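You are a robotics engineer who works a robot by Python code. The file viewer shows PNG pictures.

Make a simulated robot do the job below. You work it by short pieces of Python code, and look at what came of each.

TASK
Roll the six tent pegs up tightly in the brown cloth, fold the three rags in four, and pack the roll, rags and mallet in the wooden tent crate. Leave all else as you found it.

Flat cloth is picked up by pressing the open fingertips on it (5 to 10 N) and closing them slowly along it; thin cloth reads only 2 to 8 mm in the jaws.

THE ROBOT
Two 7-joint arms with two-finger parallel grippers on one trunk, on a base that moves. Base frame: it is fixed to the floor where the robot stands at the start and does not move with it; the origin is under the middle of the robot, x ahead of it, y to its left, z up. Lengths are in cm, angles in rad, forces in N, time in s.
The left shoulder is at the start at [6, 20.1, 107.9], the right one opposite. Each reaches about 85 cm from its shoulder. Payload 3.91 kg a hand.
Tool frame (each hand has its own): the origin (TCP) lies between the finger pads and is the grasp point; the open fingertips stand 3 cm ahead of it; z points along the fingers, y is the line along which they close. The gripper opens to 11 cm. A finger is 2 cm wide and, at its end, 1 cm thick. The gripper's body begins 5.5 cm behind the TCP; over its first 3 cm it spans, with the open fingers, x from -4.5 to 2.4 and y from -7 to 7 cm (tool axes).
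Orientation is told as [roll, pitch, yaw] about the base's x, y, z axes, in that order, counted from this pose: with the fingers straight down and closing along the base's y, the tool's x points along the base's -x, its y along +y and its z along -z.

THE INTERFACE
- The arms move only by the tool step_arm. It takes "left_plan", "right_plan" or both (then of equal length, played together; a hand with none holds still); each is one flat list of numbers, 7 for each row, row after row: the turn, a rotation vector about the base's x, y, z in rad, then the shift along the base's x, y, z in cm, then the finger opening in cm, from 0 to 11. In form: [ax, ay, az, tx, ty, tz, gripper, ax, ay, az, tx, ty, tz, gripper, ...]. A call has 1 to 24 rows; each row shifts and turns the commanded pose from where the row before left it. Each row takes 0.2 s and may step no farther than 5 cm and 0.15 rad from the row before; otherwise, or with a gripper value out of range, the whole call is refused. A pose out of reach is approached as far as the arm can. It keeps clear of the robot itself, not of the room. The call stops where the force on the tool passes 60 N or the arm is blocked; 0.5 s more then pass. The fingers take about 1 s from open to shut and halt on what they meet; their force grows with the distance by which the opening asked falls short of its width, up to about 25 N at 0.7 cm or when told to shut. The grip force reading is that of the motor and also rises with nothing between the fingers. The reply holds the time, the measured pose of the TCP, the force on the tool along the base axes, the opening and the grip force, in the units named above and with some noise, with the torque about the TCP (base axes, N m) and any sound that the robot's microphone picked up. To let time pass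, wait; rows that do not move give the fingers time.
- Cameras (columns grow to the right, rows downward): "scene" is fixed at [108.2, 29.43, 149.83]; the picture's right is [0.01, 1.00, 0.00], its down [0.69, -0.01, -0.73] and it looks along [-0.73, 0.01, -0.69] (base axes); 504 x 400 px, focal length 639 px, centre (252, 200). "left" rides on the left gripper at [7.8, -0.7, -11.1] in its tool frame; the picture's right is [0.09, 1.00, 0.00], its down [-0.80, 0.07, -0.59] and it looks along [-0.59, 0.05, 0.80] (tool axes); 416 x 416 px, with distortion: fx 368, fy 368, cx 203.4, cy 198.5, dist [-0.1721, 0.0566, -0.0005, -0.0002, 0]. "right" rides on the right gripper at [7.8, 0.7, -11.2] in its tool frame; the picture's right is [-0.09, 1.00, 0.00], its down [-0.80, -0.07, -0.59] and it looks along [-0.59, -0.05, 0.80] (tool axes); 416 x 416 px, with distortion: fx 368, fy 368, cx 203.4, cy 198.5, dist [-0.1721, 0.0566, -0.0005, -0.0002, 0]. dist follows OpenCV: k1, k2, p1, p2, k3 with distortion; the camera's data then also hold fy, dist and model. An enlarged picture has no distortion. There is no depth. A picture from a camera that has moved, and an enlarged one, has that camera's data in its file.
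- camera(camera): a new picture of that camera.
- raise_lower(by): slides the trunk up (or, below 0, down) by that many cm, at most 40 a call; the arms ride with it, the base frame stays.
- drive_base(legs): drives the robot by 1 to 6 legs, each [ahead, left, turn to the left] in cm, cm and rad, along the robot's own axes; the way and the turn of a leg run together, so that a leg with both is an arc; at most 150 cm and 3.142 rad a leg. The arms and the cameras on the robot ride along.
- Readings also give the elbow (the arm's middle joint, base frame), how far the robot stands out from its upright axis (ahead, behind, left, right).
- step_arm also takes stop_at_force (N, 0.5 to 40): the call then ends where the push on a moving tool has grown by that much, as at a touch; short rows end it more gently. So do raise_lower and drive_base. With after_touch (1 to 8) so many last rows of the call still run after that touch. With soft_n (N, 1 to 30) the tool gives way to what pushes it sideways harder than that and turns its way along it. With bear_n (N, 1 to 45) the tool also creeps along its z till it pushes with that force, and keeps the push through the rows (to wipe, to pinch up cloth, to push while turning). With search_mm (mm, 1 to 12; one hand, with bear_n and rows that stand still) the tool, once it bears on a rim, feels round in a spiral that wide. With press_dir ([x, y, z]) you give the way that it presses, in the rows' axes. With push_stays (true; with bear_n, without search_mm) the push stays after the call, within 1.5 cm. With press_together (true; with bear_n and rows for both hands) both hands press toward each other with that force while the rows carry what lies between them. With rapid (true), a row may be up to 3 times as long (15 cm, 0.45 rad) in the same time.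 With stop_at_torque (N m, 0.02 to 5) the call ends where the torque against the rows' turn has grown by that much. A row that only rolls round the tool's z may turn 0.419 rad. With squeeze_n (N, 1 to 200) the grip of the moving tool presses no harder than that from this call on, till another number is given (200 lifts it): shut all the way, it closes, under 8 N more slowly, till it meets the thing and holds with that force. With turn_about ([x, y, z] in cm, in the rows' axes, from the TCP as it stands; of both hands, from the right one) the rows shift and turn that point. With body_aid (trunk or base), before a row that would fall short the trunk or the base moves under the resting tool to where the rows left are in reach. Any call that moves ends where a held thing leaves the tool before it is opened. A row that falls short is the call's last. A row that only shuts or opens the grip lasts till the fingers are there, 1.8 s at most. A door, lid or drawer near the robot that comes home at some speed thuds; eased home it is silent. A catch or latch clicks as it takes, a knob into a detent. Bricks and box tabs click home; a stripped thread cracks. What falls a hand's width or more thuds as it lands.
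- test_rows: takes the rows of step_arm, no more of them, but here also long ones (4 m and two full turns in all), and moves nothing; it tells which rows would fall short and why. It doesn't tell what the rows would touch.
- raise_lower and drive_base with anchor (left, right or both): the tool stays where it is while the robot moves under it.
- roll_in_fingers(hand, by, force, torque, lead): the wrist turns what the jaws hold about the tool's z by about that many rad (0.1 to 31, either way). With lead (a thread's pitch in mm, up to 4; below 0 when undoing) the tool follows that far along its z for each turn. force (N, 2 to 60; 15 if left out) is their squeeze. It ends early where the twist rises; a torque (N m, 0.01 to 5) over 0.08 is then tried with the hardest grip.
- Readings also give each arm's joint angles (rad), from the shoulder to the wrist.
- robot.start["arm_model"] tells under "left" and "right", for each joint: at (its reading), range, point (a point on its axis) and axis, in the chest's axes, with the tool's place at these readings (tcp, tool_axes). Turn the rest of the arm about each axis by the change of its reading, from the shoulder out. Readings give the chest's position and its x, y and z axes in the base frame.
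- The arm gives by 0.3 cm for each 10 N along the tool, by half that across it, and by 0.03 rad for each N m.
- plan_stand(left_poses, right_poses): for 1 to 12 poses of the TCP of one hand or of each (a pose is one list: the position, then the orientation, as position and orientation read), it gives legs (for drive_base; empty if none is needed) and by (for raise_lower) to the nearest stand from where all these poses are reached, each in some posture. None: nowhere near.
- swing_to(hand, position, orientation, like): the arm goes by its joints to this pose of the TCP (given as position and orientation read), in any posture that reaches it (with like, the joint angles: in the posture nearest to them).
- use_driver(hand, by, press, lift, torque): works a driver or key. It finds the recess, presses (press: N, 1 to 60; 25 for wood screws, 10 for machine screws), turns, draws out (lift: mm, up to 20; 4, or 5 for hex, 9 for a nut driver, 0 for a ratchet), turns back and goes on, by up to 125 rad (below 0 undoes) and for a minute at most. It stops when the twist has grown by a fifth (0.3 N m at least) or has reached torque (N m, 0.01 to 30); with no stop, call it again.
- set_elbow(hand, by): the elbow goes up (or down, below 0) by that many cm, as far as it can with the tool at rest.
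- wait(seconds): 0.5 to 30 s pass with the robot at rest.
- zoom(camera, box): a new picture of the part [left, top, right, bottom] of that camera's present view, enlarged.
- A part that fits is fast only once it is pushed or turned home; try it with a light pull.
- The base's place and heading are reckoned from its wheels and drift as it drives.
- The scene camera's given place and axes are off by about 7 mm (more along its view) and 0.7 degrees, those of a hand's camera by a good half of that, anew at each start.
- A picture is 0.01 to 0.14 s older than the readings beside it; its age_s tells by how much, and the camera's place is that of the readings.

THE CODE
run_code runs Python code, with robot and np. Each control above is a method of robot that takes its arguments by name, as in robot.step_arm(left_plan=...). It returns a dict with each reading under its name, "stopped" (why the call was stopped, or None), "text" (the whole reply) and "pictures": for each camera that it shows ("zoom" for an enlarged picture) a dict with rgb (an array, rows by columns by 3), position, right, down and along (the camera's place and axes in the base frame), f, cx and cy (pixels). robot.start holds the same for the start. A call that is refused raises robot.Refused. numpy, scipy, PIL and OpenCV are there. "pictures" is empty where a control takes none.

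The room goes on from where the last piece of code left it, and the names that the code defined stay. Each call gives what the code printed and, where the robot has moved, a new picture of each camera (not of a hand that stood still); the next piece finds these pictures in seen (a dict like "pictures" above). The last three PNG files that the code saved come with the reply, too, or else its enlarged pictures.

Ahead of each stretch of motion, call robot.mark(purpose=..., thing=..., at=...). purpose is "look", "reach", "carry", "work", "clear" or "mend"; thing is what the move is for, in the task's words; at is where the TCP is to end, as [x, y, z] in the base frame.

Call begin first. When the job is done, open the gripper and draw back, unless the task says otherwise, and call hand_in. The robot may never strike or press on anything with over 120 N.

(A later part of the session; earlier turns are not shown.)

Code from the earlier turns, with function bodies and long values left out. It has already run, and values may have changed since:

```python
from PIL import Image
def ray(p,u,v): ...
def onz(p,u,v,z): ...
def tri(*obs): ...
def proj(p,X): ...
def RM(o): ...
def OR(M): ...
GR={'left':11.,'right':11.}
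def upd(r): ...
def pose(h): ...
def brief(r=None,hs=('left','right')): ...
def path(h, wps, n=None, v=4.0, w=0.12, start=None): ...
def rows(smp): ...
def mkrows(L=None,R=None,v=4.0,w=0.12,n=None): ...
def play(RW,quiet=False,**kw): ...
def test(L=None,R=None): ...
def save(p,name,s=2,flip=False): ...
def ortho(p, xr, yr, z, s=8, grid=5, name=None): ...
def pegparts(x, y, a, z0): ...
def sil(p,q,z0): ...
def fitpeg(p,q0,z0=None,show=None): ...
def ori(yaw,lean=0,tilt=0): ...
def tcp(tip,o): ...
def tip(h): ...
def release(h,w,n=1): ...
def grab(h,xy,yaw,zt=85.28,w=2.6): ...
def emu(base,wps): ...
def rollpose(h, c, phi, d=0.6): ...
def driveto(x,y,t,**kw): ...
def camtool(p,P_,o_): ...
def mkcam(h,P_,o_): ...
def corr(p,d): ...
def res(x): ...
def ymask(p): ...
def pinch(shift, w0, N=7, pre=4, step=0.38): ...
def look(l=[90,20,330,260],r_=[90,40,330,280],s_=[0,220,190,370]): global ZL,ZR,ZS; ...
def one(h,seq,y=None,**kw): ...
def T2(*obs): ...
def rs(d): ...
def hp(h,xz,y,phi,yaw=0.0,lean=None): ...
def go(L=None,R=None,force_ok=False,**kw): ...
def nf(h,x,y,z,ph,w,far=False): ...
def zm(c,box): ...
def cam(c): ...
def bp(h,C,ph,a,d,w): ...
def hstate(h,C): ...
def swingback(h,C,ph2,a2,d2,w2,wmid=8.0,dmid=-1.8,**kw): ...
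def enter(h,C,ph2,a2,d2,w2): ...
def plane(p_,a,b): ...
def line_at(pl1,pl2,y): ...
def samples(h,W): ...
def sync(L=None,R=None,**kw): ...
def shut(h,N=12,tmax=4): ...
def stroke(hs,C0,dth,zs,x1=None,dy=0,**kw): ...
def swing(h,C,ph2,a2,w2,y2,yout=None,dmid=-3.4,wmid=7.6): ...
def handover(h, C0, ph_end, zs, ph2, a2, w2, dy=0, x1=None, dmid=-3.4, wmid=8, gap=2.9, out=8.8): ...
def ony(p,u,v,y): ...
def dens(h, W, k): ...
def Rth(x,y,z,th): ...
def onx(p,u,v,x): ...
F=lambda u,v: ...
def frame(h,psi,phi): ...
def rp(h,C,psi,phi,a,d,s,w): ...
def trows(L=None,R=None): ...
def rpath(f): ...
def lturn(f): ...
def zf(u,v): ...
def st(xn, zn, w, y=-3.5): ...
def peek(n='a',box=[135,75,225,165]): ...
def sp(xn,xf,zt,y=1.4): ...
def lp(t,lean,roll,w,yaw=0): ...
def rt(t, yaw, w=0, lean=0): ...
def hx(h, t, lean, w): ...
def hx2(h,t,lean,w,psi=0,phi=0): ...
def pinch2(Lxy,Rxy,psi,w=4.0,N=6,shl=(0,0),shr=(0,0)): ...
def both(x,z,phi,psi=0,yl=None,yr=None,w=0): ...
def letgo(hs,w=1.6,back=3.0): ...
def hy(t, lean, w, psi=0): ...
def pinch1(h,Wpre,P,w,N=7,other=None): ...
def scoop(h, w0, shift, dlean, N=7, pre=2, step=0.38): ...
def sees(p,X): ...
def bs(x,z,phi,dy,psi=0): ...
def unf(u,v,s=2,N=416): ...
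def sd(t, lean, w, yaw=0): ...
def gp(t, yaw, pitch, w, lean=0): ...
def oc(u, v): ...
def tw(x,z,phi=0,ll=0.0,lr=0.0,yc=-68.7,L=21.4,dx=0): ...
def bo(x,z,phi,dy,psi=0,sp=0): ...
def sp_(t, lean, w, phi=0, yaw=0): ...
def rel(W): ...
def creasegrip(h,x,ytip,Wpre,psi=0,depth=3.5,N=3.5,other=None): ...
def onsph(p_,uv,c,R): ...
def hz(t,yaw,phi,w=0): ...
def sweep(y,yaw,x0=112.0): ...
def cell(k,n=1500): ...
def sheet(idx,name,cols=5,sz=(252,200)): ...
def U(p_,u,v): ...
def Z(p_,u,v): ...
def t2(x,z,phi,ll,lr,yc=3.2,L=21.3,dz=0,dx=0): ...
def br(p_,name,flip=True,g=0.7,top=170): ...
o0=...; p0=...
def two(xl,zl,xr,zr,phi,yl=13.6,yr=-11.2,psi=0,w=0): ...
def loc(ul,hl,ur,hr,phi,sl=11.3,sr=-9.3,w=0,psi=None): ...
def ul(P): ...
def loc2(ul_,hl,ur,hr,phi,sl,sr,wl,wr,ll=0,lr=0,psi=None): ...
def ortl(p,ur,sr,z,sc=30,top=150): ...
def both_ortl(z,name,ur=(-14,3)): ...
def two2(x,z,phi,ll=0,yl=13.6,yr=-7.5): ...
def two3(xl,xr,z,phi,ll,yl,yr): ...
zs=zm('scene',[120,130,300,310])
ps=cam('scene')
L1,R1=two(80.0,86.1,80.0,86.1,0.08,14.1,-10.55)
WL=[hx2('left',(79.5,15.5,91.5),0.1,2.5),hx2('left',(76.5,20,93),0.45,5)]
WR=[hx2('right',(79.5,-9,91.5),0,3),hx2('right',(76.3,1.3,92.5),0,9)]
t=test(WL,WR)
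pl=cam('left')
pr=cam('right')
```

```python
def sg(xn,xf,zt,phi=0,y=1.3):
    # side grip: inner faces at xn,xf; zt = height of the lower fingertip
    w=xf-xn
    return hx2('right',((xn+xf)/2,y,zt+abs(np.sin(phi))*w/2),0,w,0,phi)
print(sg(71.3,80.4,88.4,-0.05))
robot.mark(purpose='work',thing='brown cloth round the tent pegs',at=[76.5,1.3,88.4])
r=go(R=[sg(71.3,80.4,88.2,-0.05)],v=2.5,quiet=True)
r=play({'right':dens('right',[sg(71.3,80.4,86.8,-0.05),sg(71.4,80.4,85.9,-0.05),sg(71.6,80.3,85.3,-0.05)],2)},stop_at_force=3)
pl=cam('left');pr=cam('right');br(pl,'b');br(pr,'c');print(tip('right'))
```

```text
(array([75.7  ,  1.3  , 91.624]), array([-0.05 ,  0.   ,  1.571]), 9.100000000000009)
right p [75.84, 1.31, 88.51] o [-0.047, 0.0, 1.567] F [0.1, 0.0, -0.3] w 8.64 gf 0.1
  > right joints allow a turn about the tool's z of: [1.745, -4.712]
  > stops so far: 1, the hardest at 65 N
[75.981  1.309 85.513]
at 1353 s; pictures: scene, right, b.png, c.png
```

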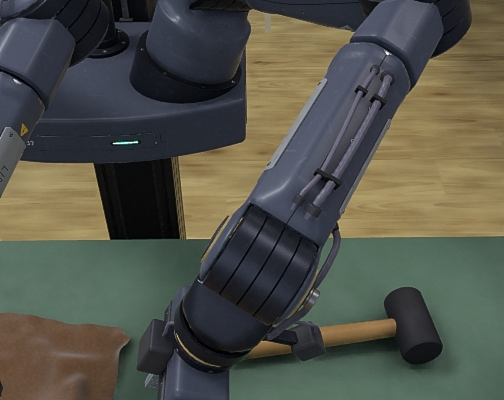

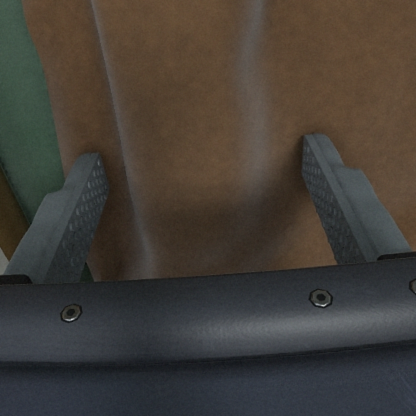

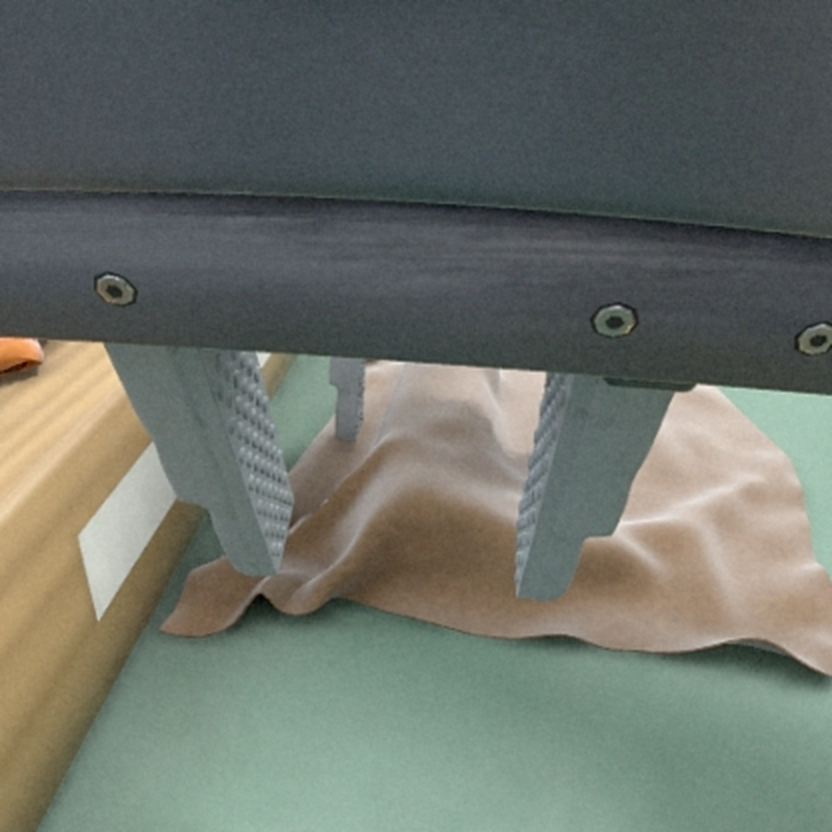

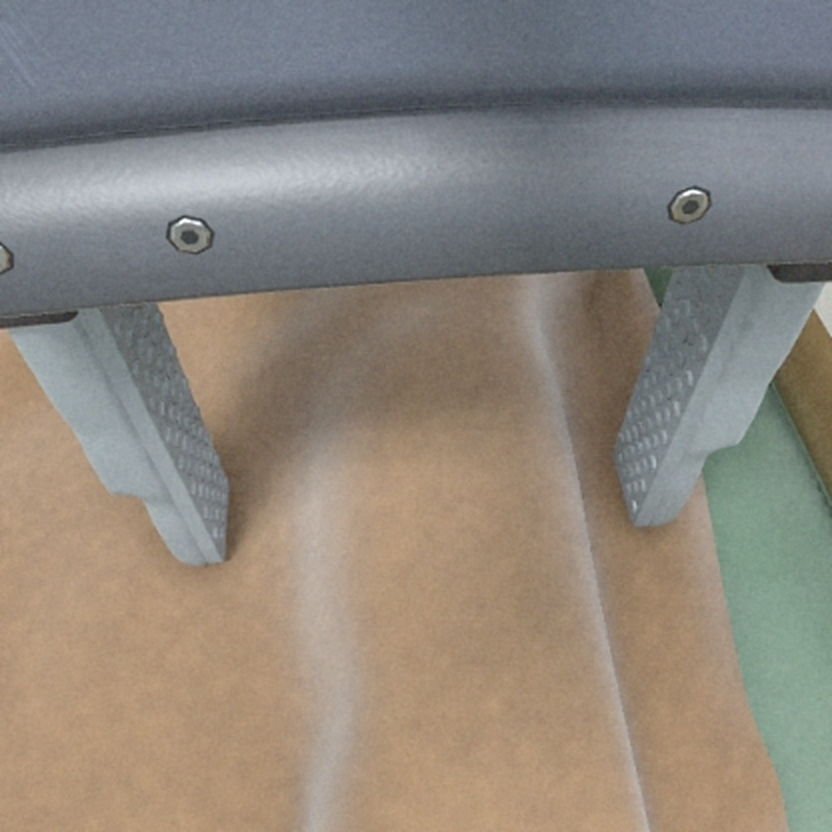

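```python
W=[sg(72.3,80.1,85.33,-0.04),sg(73.0,79.8,85.35,-0.02),sg(73.6,79.4,85.35,0)]
r=play({'right':dens('right',W,3)},squeeze_n=10)
pl=cam('left');pr=cam('right');br(pl,'b');br(pr,'c');print(tip('right'))
ortho(pr,(66,86),(-12,8),87.4,s=36,grid=1,name='a')
```

```text
right p [76.51, 1.27, 88.43] o [0.003, -0.002, 1.569] F [0.2, -0.2, 0.8] w 5.57 gf 0.3
  > right joints allow a turn about the tool's z of: [1.571, -4.538]
  > stops so far: 1, the hardest at 65 N
[76.501  1.276 85.43 ]
at 1356 s; pictures: scene, right, b.png, c.png, a.png
```

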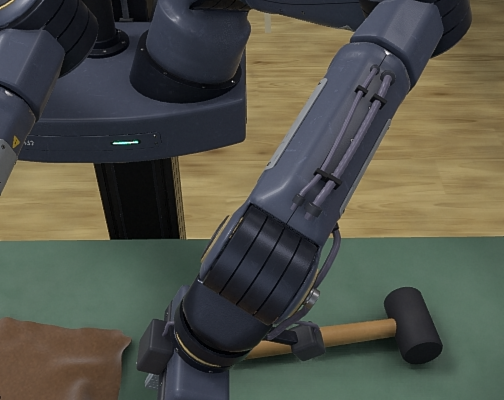

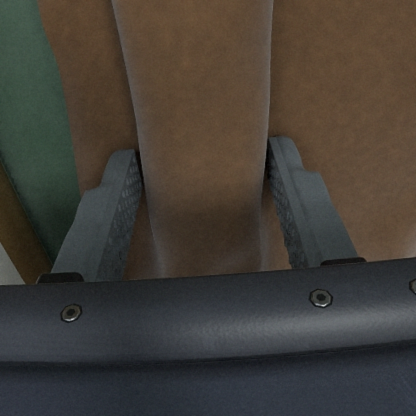

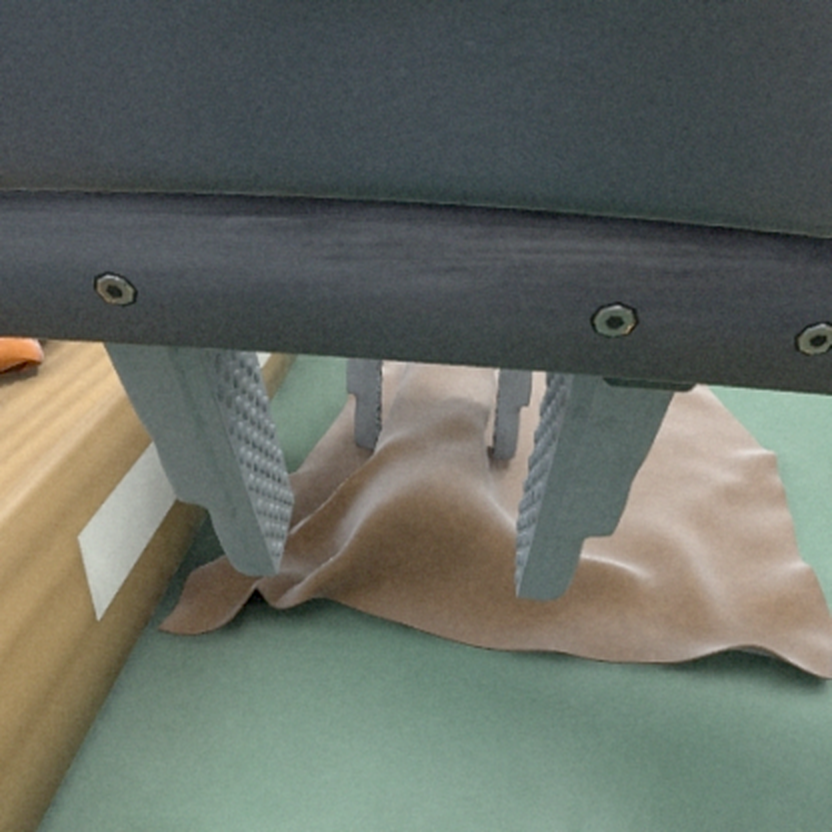

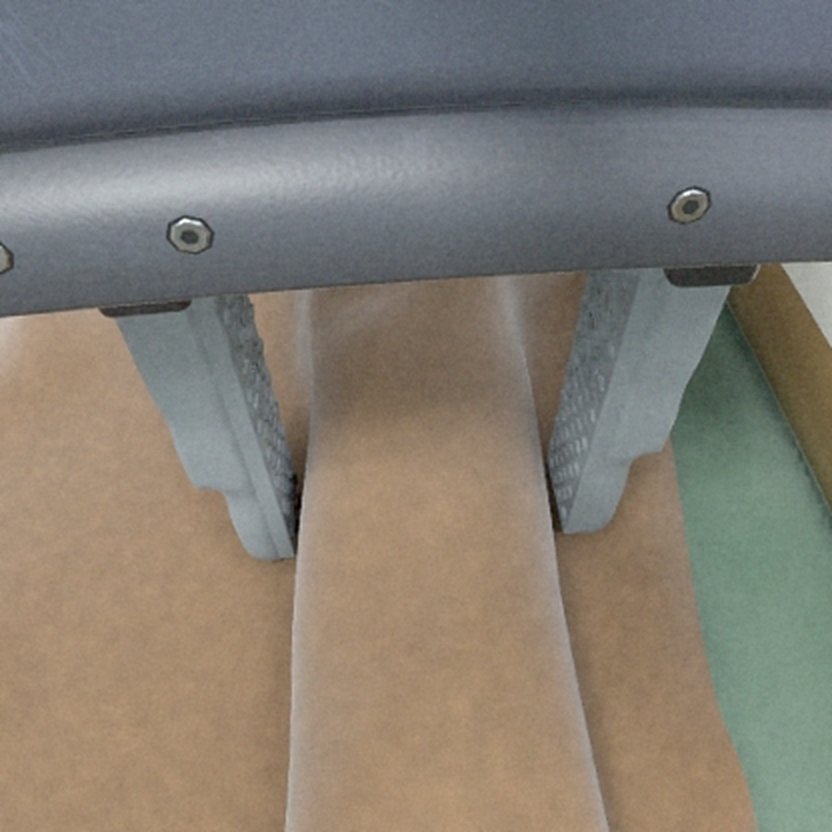

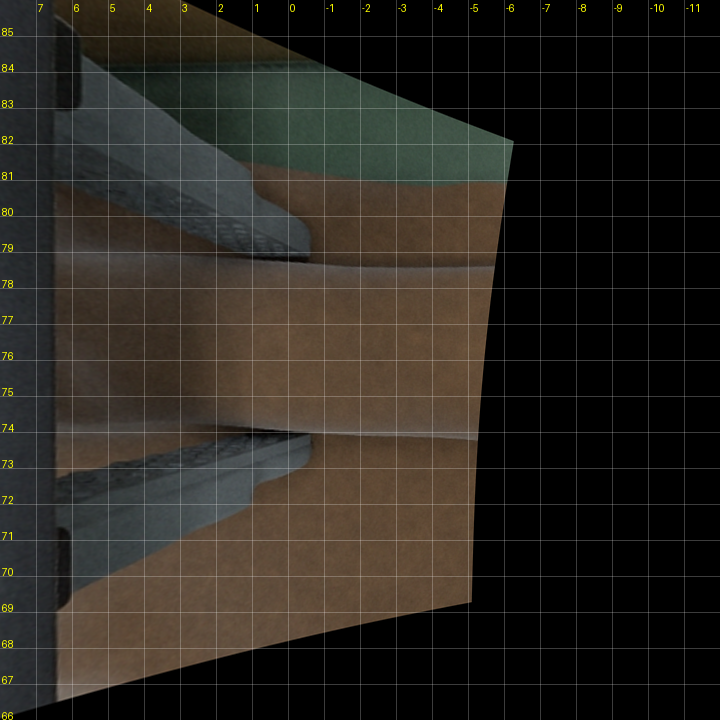

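```python
pl0=cam('left')
r=go(R=[sg(73.3,82.0,85.45,-0.13)],v=1.0,quiet=True,squeeze_n=200)
def lin(W,k): return dens('right',W,k)
r=play({'right':[[0,0,0,0,0,-0.08,8.7]]*3+[[0,0,0,0,0,0,8.7]]},stop_at_force=2,quiet=True)
w=8.7;rows=[[0,0,0,0,0,0,w]]*3
for i in range(4):
    w+=0.31;rows.append([0,0,0,-0.4,0,0.02,w])
r=play({'right':rows},bear_n=3)
pl=cam('left');pr=cam('right');br(pl,'b');br(pr,'c');print(tip('right'))
ortho(pr,(66,86),(-12,8),87.4,s=36,grid=1,name='a')
```

```text
right p [75.74, 1.31, 88.88] o [-0.136, 0.004, 1.567] F [1.6, 0.0, 5.2] w 9.92 gf 0.2
  > right joints allow a turn about the tool's z of: [1.745, -4.538]
  > stops so far: 1, the hardest at 65 N
[76.147  1.297 85.908]
at 1360 s; pictures: scene, right, b.png, c.png, a.png
```

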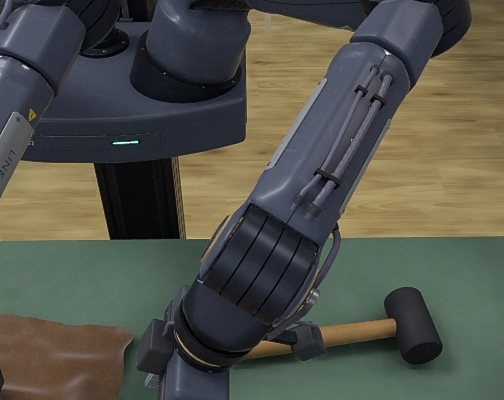

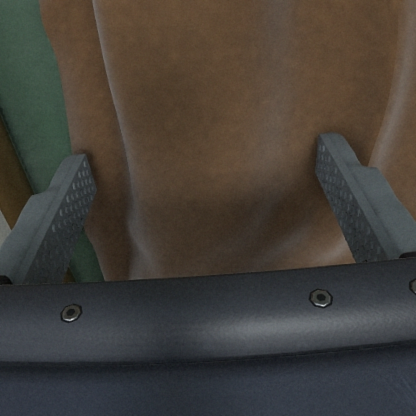

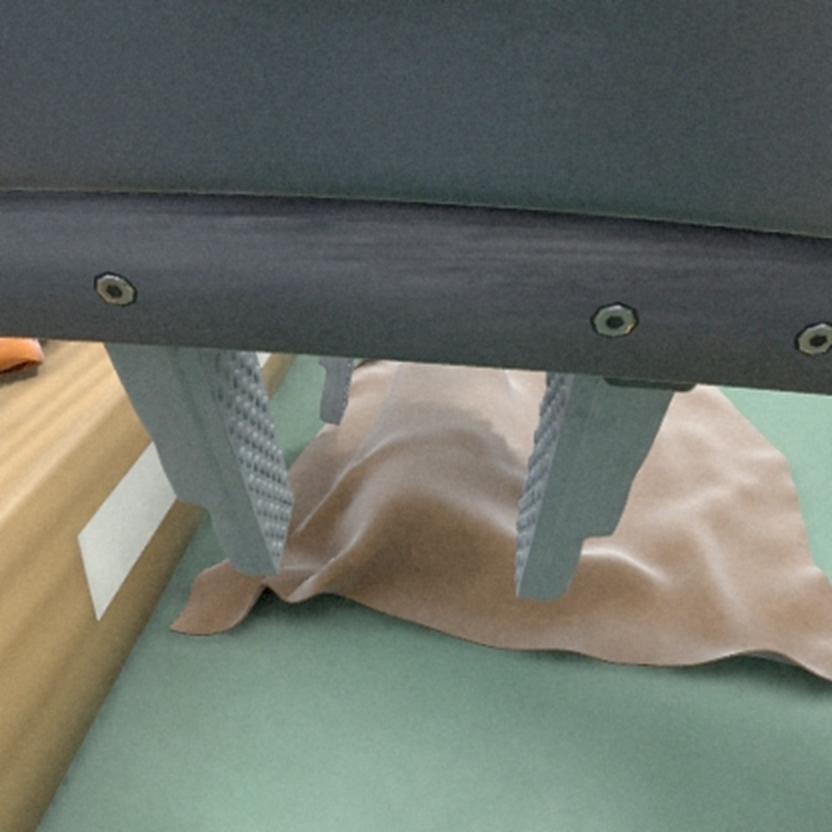

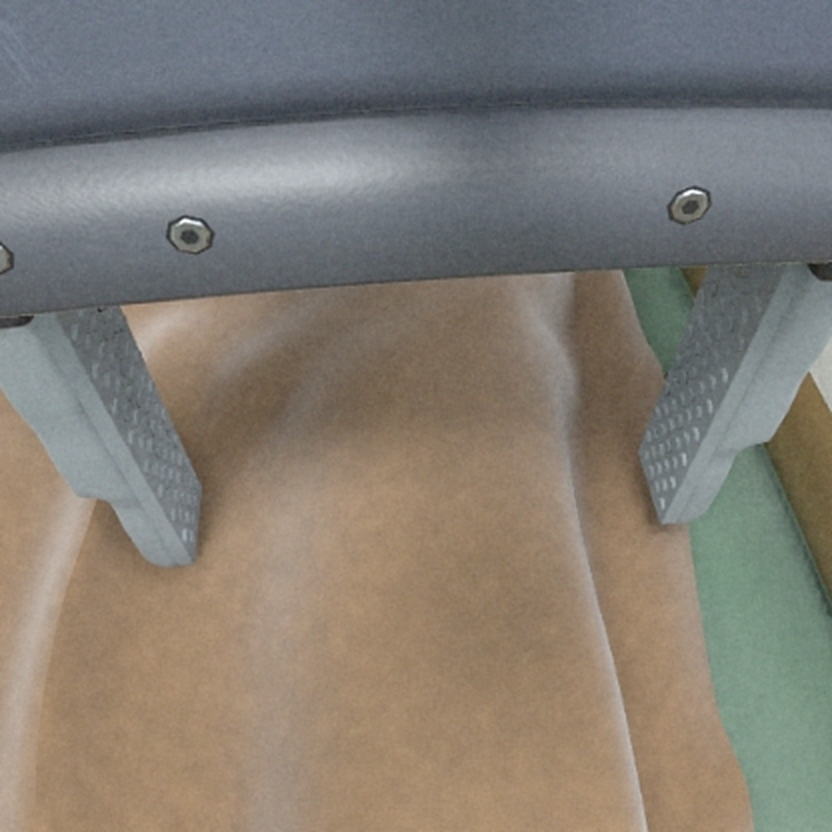

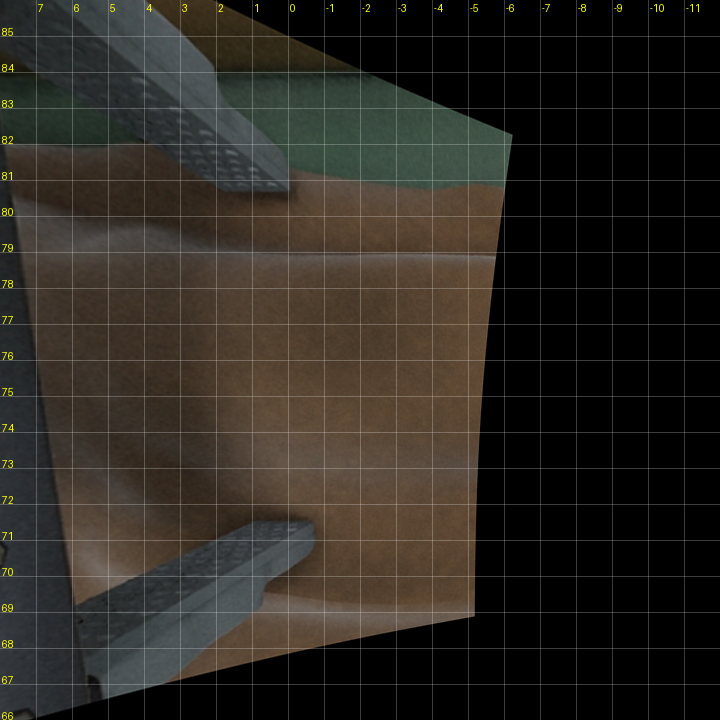

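```python
w=GR['right'];rows=[[0,0,0,0,0,0,w]]
for i in range(3):
    w=min(11,w+0.35);rows.append([0,0,0,-0.33,0,0.02,w])
r=play({'right':rows},bear_n=3)
pl=cam('left');pr=cam('right');br(pl,'b');br(pr,'c');print(tip('right'))
ortho(pr,(66,86),(-12,8),87.4,s=36,grid=1,name='a')
```

```text
right p [74.83, 1.32, 88.94] o [-0.134, 0.0, 1.567] F [1.3, -0.1, 5.6] w 10.96 gf 0.0
  > right joints allow a turn about the tool's z of: [1.745, -4.538]
  > stops so far: 1, the hardest at 65 N
[75.231  1.318 85.967]
at 1361 s; pictures: scene, right, b.png, c.png, a.png
```

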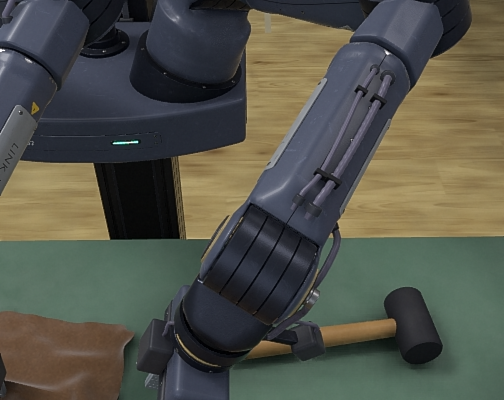

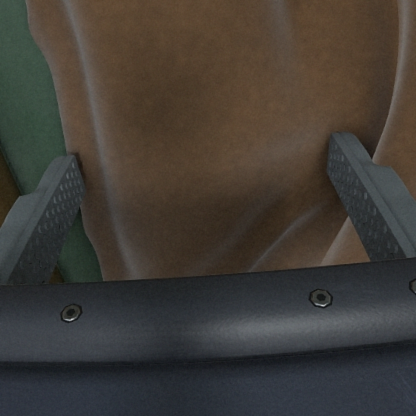

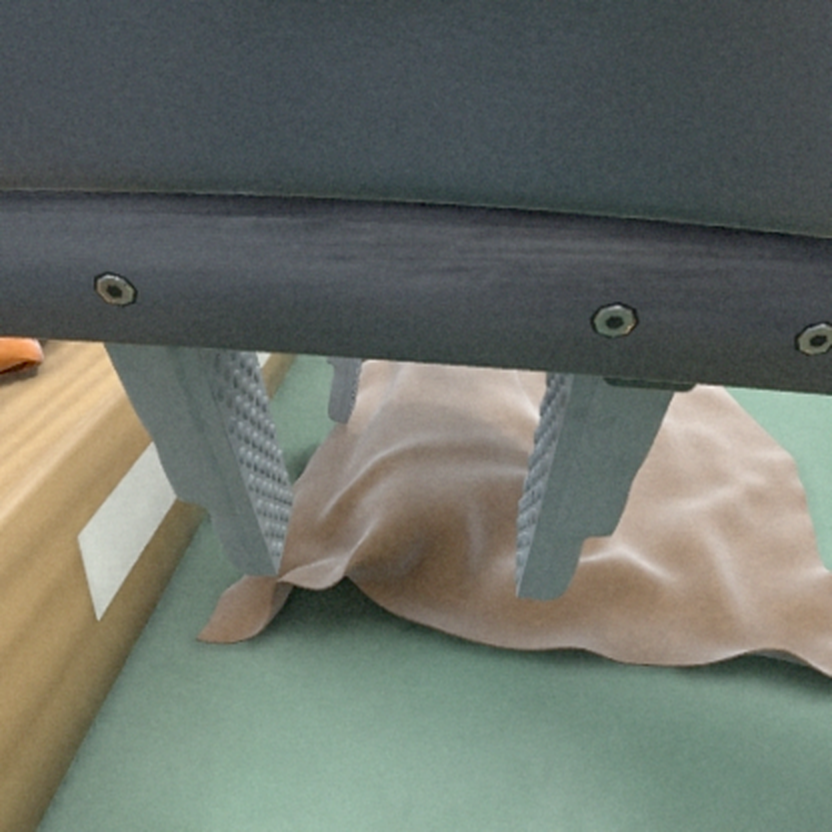

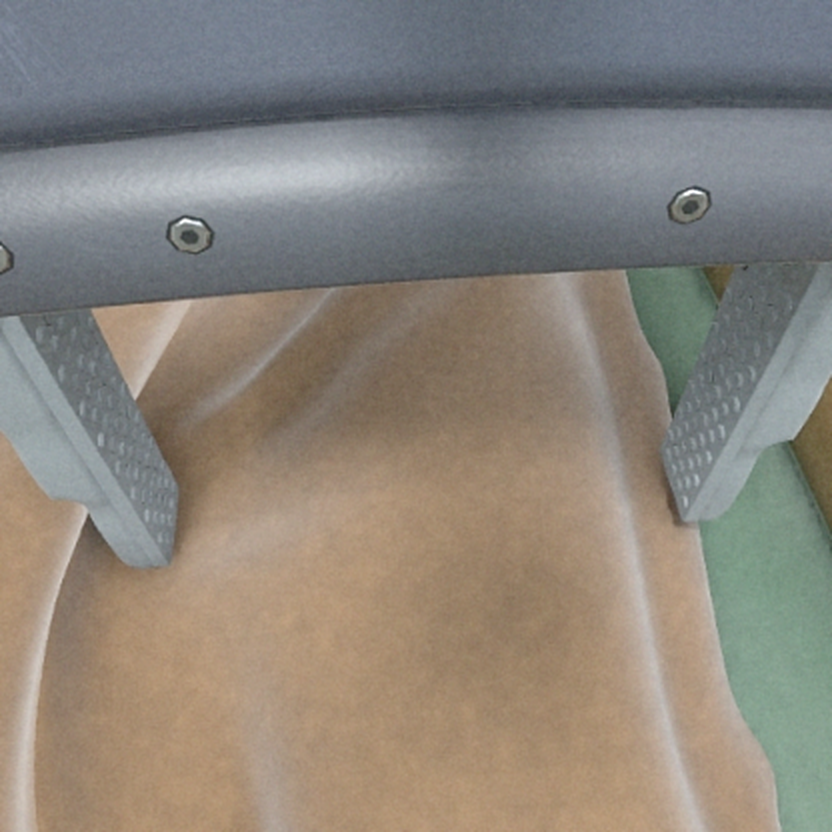

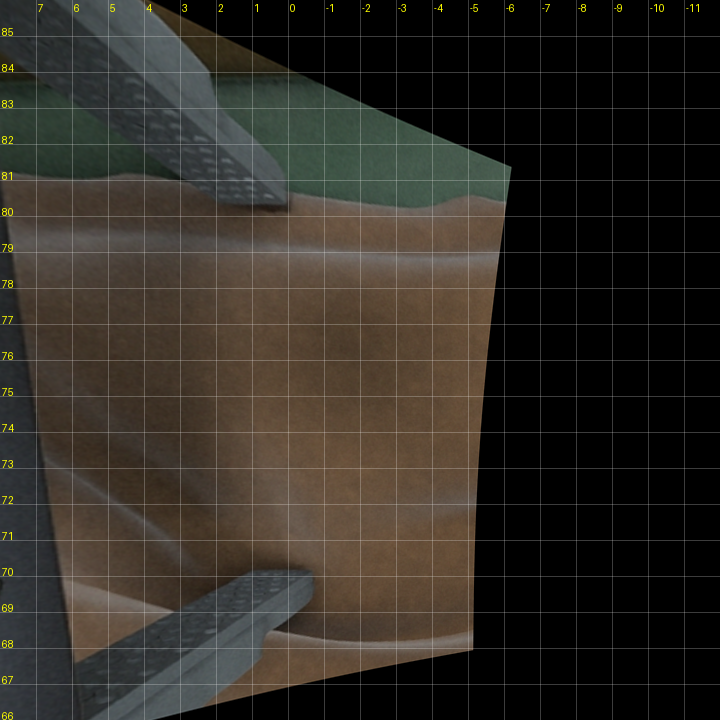

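```python
ims=[]
for z in (85.3,86.2):
    a=ortho(pl,(74,86),(-8,16),z,s=30,grid=1);b=ortho(pr,(74,86),(-8,16),z,s=30,grid=1)
    f=lambda im:(255*np.clip(np.array(im).astype(float)/150,0,1)**0.8).astype('u1')
    ims.append(np.vstack([f(a),f(b)]))
Image.fromarray(np.hstack(ims)).save('a.png')
print(pl['position'],pr['position'])
```

```text
[ 75.299  33.127 102.779] [72.578 -6.859 99.615]
at 1361 s; pictures: a.png
```

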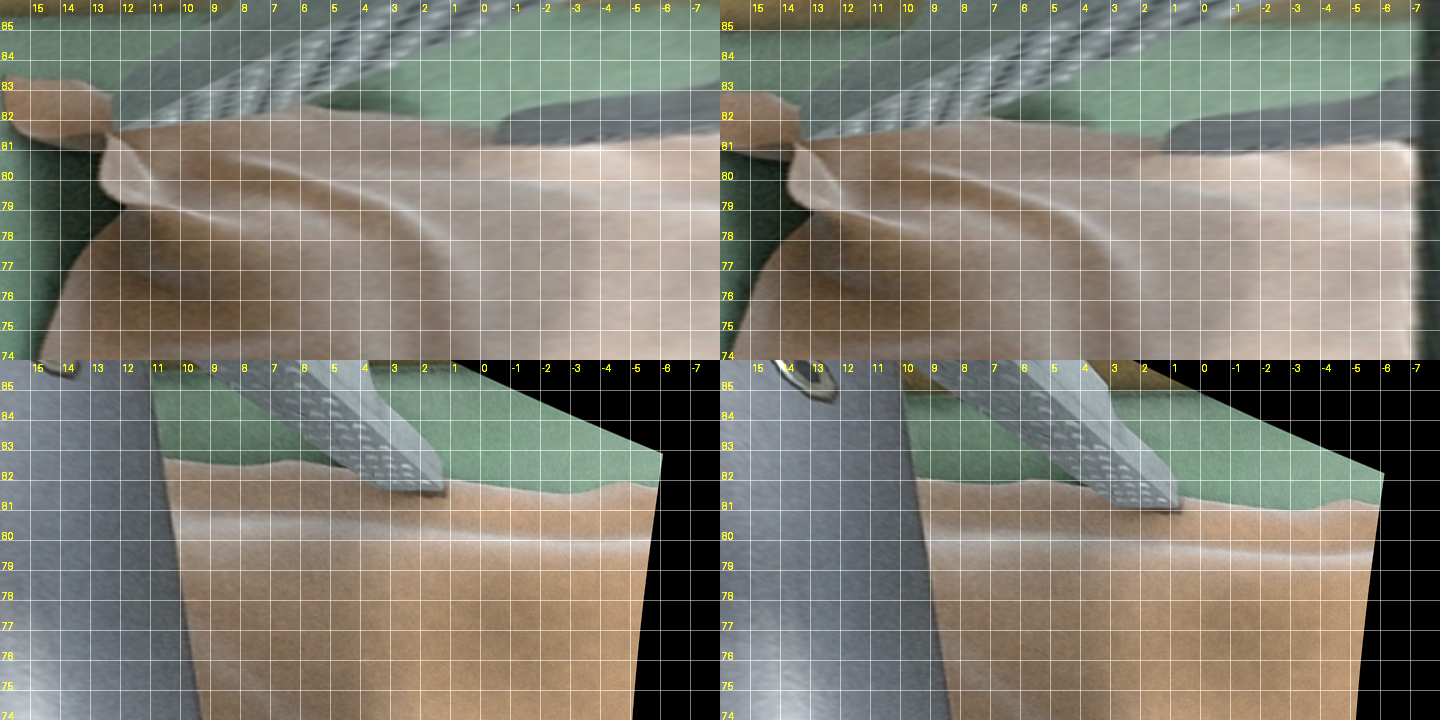

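```python
w=GR['right'];rows=[]
for i in range(4):
    w-=0.38;rows.append([0,0,0,0.19,0,-0.025,w])
r=play({'right':rows},bear_n=2.5,quiet=True)
W=[sg(71.5,80.7,85.45,-0.1),sg(72.3,80.3,85.38,-0.06),sg(73.0,79.9,85.36,-0.03),sg(73.6,79.4,85.35,0)]
r=play({'right':dens('right',W,2)},squeeze_n=10)
pl=cam('left');pr=cam('right');br(pl,'b');br(pr,'c');print(tip('right'))
ortho(pr,(66,86),(-12,8),87.4,s=36,grid=1,name='a')
```

```text
right p [76.53, 1.29, 88.21] o [0.002, -0.002, 1.574] F [0.1, -0.1, -0.1] w 5.68 gf 0.2
  > right joints allow a turn about the tool's z of: [1.745, -4.538]
  > stops so far: 1, the hardest at 65 N
[76.524  1.296 85.21 ]
at 1365 s; pictures: scene, right, b.png, c.png, a.png
```

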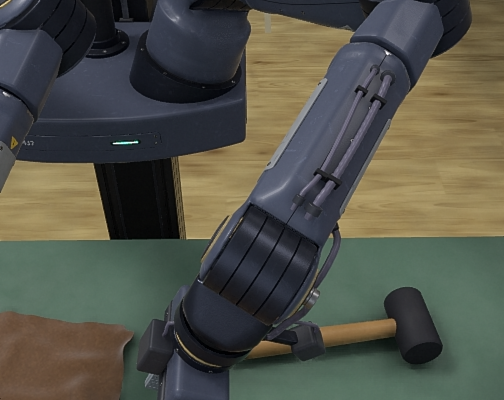

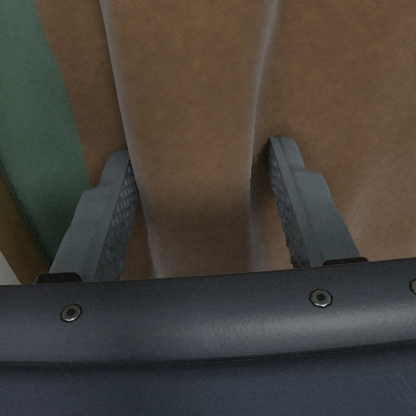

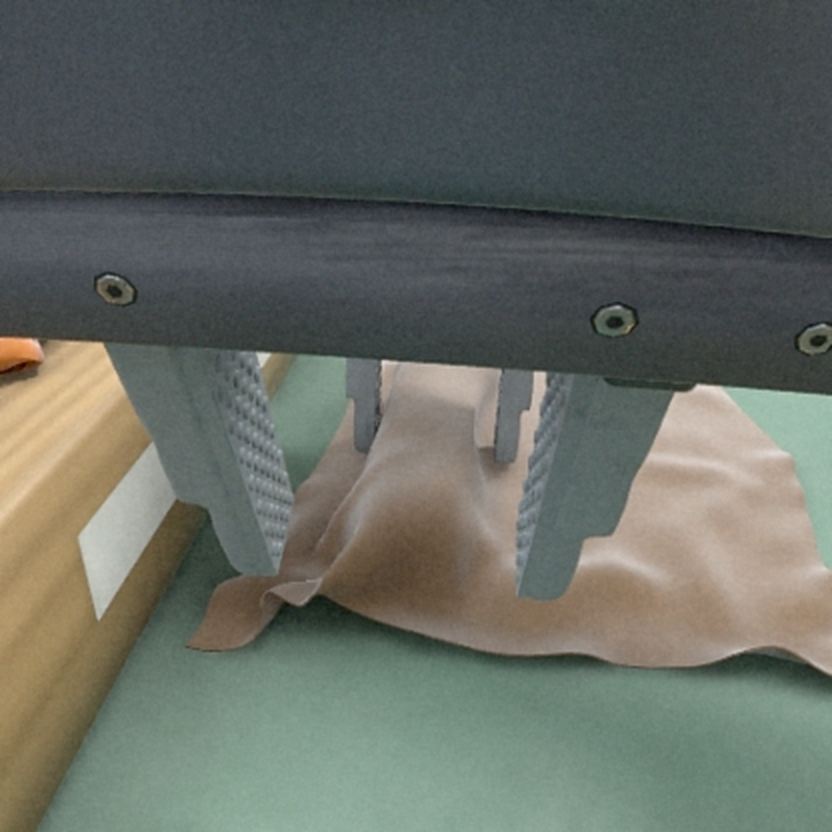

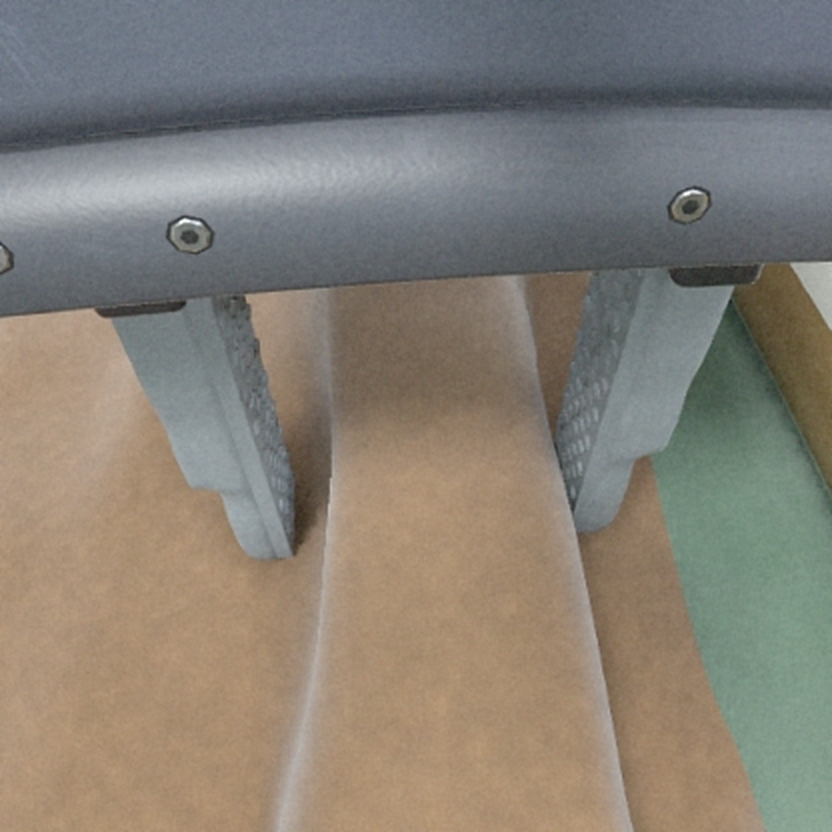

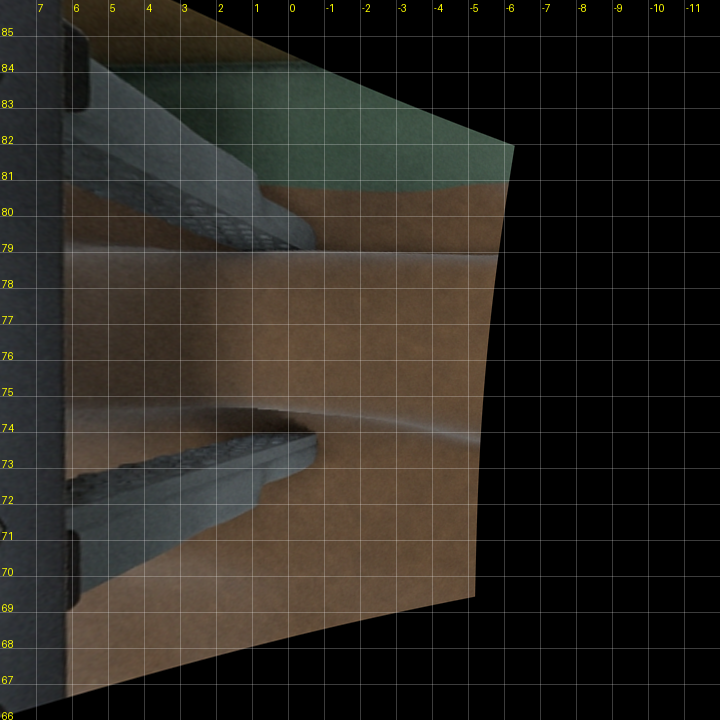

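```python
r=go(R=[sg(73.4,82.1,85.3,-0.13)],v=1.0,quiet=True,squeeze_n=200)
w=8.7;rows=[[0,0,0,0,0,0,w]]*3
for i in range(7):
    w=min(11,w+0.33);rows.append([0,0,0,-0.37,0,0.02,w])
r=play({'right':rows},bear_n=3)
pr=cam('right');ortho(pr,(66,86),(-12,8),87.4,s=36,grid=1,name='a');print(tip('right'))
p0,o0=pose('right')
r=go(R=[(p0+[0,0,1.2],o0,11),sg(71.0,81.6,87.9,-0.1),sg(73.2,81.8,87.9,-0.08)],v=1.2,quiet=True,force_ok=True)
pl=cam('left');pr=cam('right');br(pl,'b');print(tip('right'))
ortho(pr,(66,86),(-12,8),87.4,s=36,grid=1,name='c')
```

```text
Traceback (most recent call last):
  File "code396", line 1, in <module>
    r=go(R=[sg(73.4,82.1,85.3,-0.13)],v=1.0,quiet=True,squeeze_n=200)
  File "code42", line 10, in go
    return _go(L,R,**kw)
  File "code3", line 53, in go
    return play(mkrows(L,R,v,w,n),quiet,**kw)
                ~~~~~~^^^^^^^^^^^
  File "code3", line 43, in mkrows
    return {h:rows(path(h,x,N,v,w)) for h,x in W.items()}
              ~~~~^^^^^^^^^^^^^^^^^
TypeError: 'list' object is not callable
at 1365 s; pictures: none, as the robot has not moved
```

```python
def rows(smp):
    return [list((b[1]*a[1].inv()).as_rotvec())+list(b[0]-a[0])+[float(np.clip(b[2],0,11))] for a,b in zip(smp[:-1],smp[1:])]
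r=go(R=[sg(73.4,82.1,85.3,-0.13)],v=1.0,quiet=True,squeeze_n=200)
w=8.7;rw_=[[0,0,0,0,0,0,w]]*3
for i in range(7):
    w=min(11,w+0.33);rw_.append([0,0,0,-0.37,0,0.02,w])
r=play({'right':rw_},bear_n=3)
pr=cam('right');ortho(pr,(66,86),(-12,8),87.4,s=36,grid=1,name='a');print(tip('right'))
p0,o0=pose('right')
r=go(R=[(p0+[0,0,1.2],o0,11),sg(71.0,81.6,87.9,-0.1),sg(73.2,81.8,87.9,-0.08)],v=1.2,quiet=True,force_ok=True)
pl=cam('left');pr=cam('right');br(pl,'b');print(tip('right'))
ortho(pr,(66,86),(-12,8),87.4,s=36,grid=1,name='c')
```

```text
right p [74.83, 1.29, 88.92] o [-0.131, 0.003, 1.572] F [1.2, -0.8, 4.3] w 10.96 gf 0.1
  > right joints allow a turn about the tool's z of: [1.745, -4.538]
  > stops so far: 1, the hardest at 65 N
[75.222  1.282 85.946]
[77.46   1.345 88.02 ]
at 1370 s; pictures: scene, right, a.png, b.png, c.png
```

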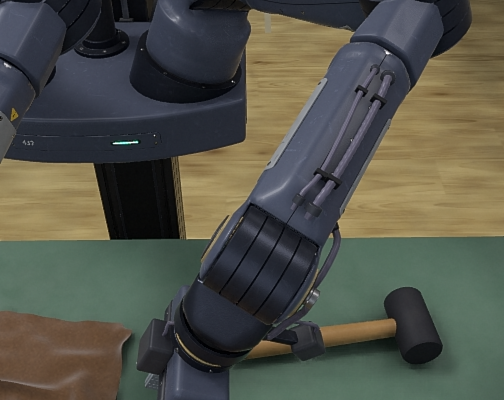

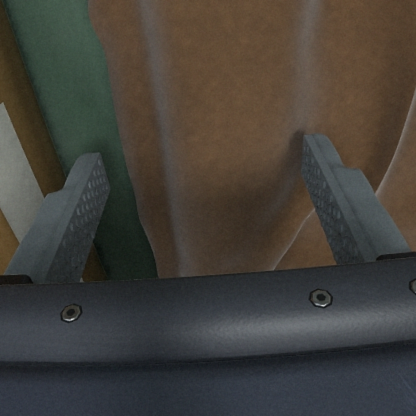

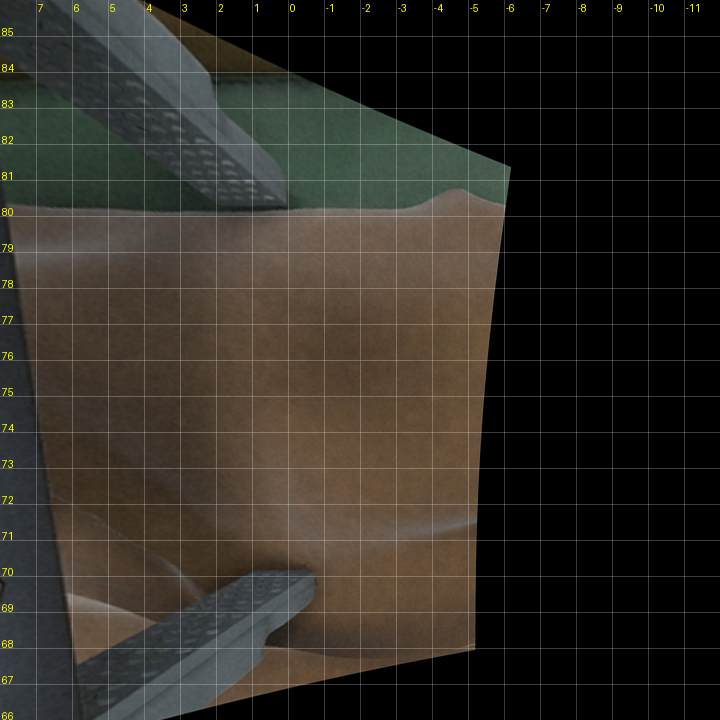

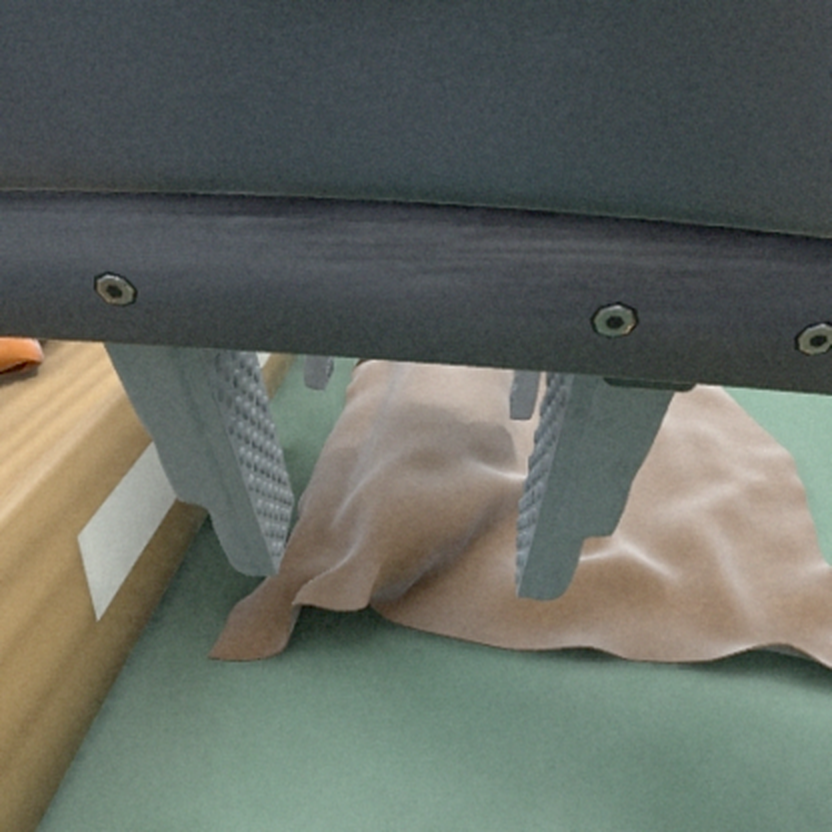

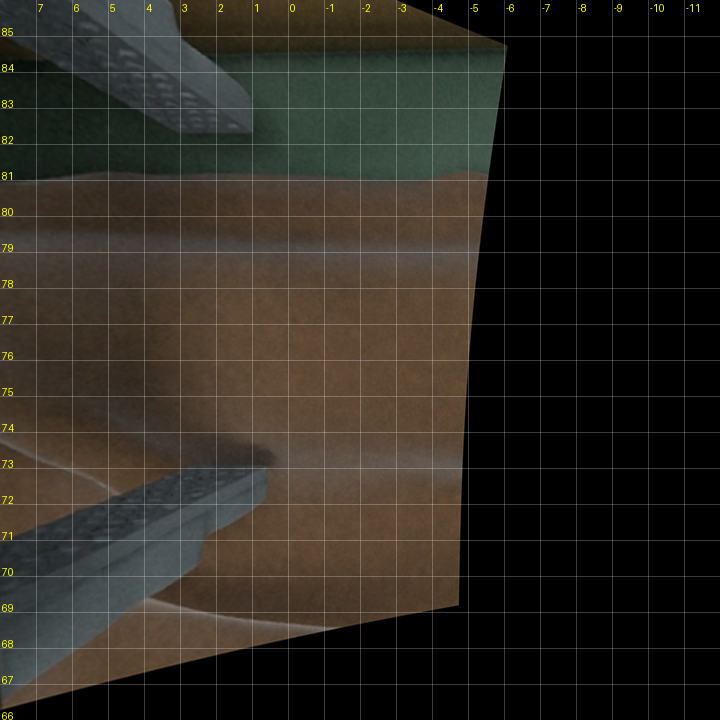

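```python
W=[sg(73.3,81.2,87.0,-0.12),sg(73.35,80.6,86.2,-0.12),sg(73.45,80.2,85.55,-0.08),sg(73.6,79.7,85.45,-0.02)]
r=play({'right':dens('right',W,2)},squeeze_n=10,stop_at_force=4)
pl=cam('left');pr=cam('right');br(pl,'b');br(pr,'c');print(tip('right'))
ortho(pr,(66,86),(-12,8),87.4,s=36,grid=1,name='a')
```

```text
right p [76.62, 1.23, 88.52] o [-0.021, -0.004, 1.572] F [0.2, -0.1, 1.2] w 5.89 gf 0.0
  > right joints allow a turn about the tool's z of: [1.745, -4.538]
  > stops so far: 1, the hardest at 65 N
[76.683  1.242 85.521]
at 1372 s; pictures: scene, right, b.png, c.png, a.png
```

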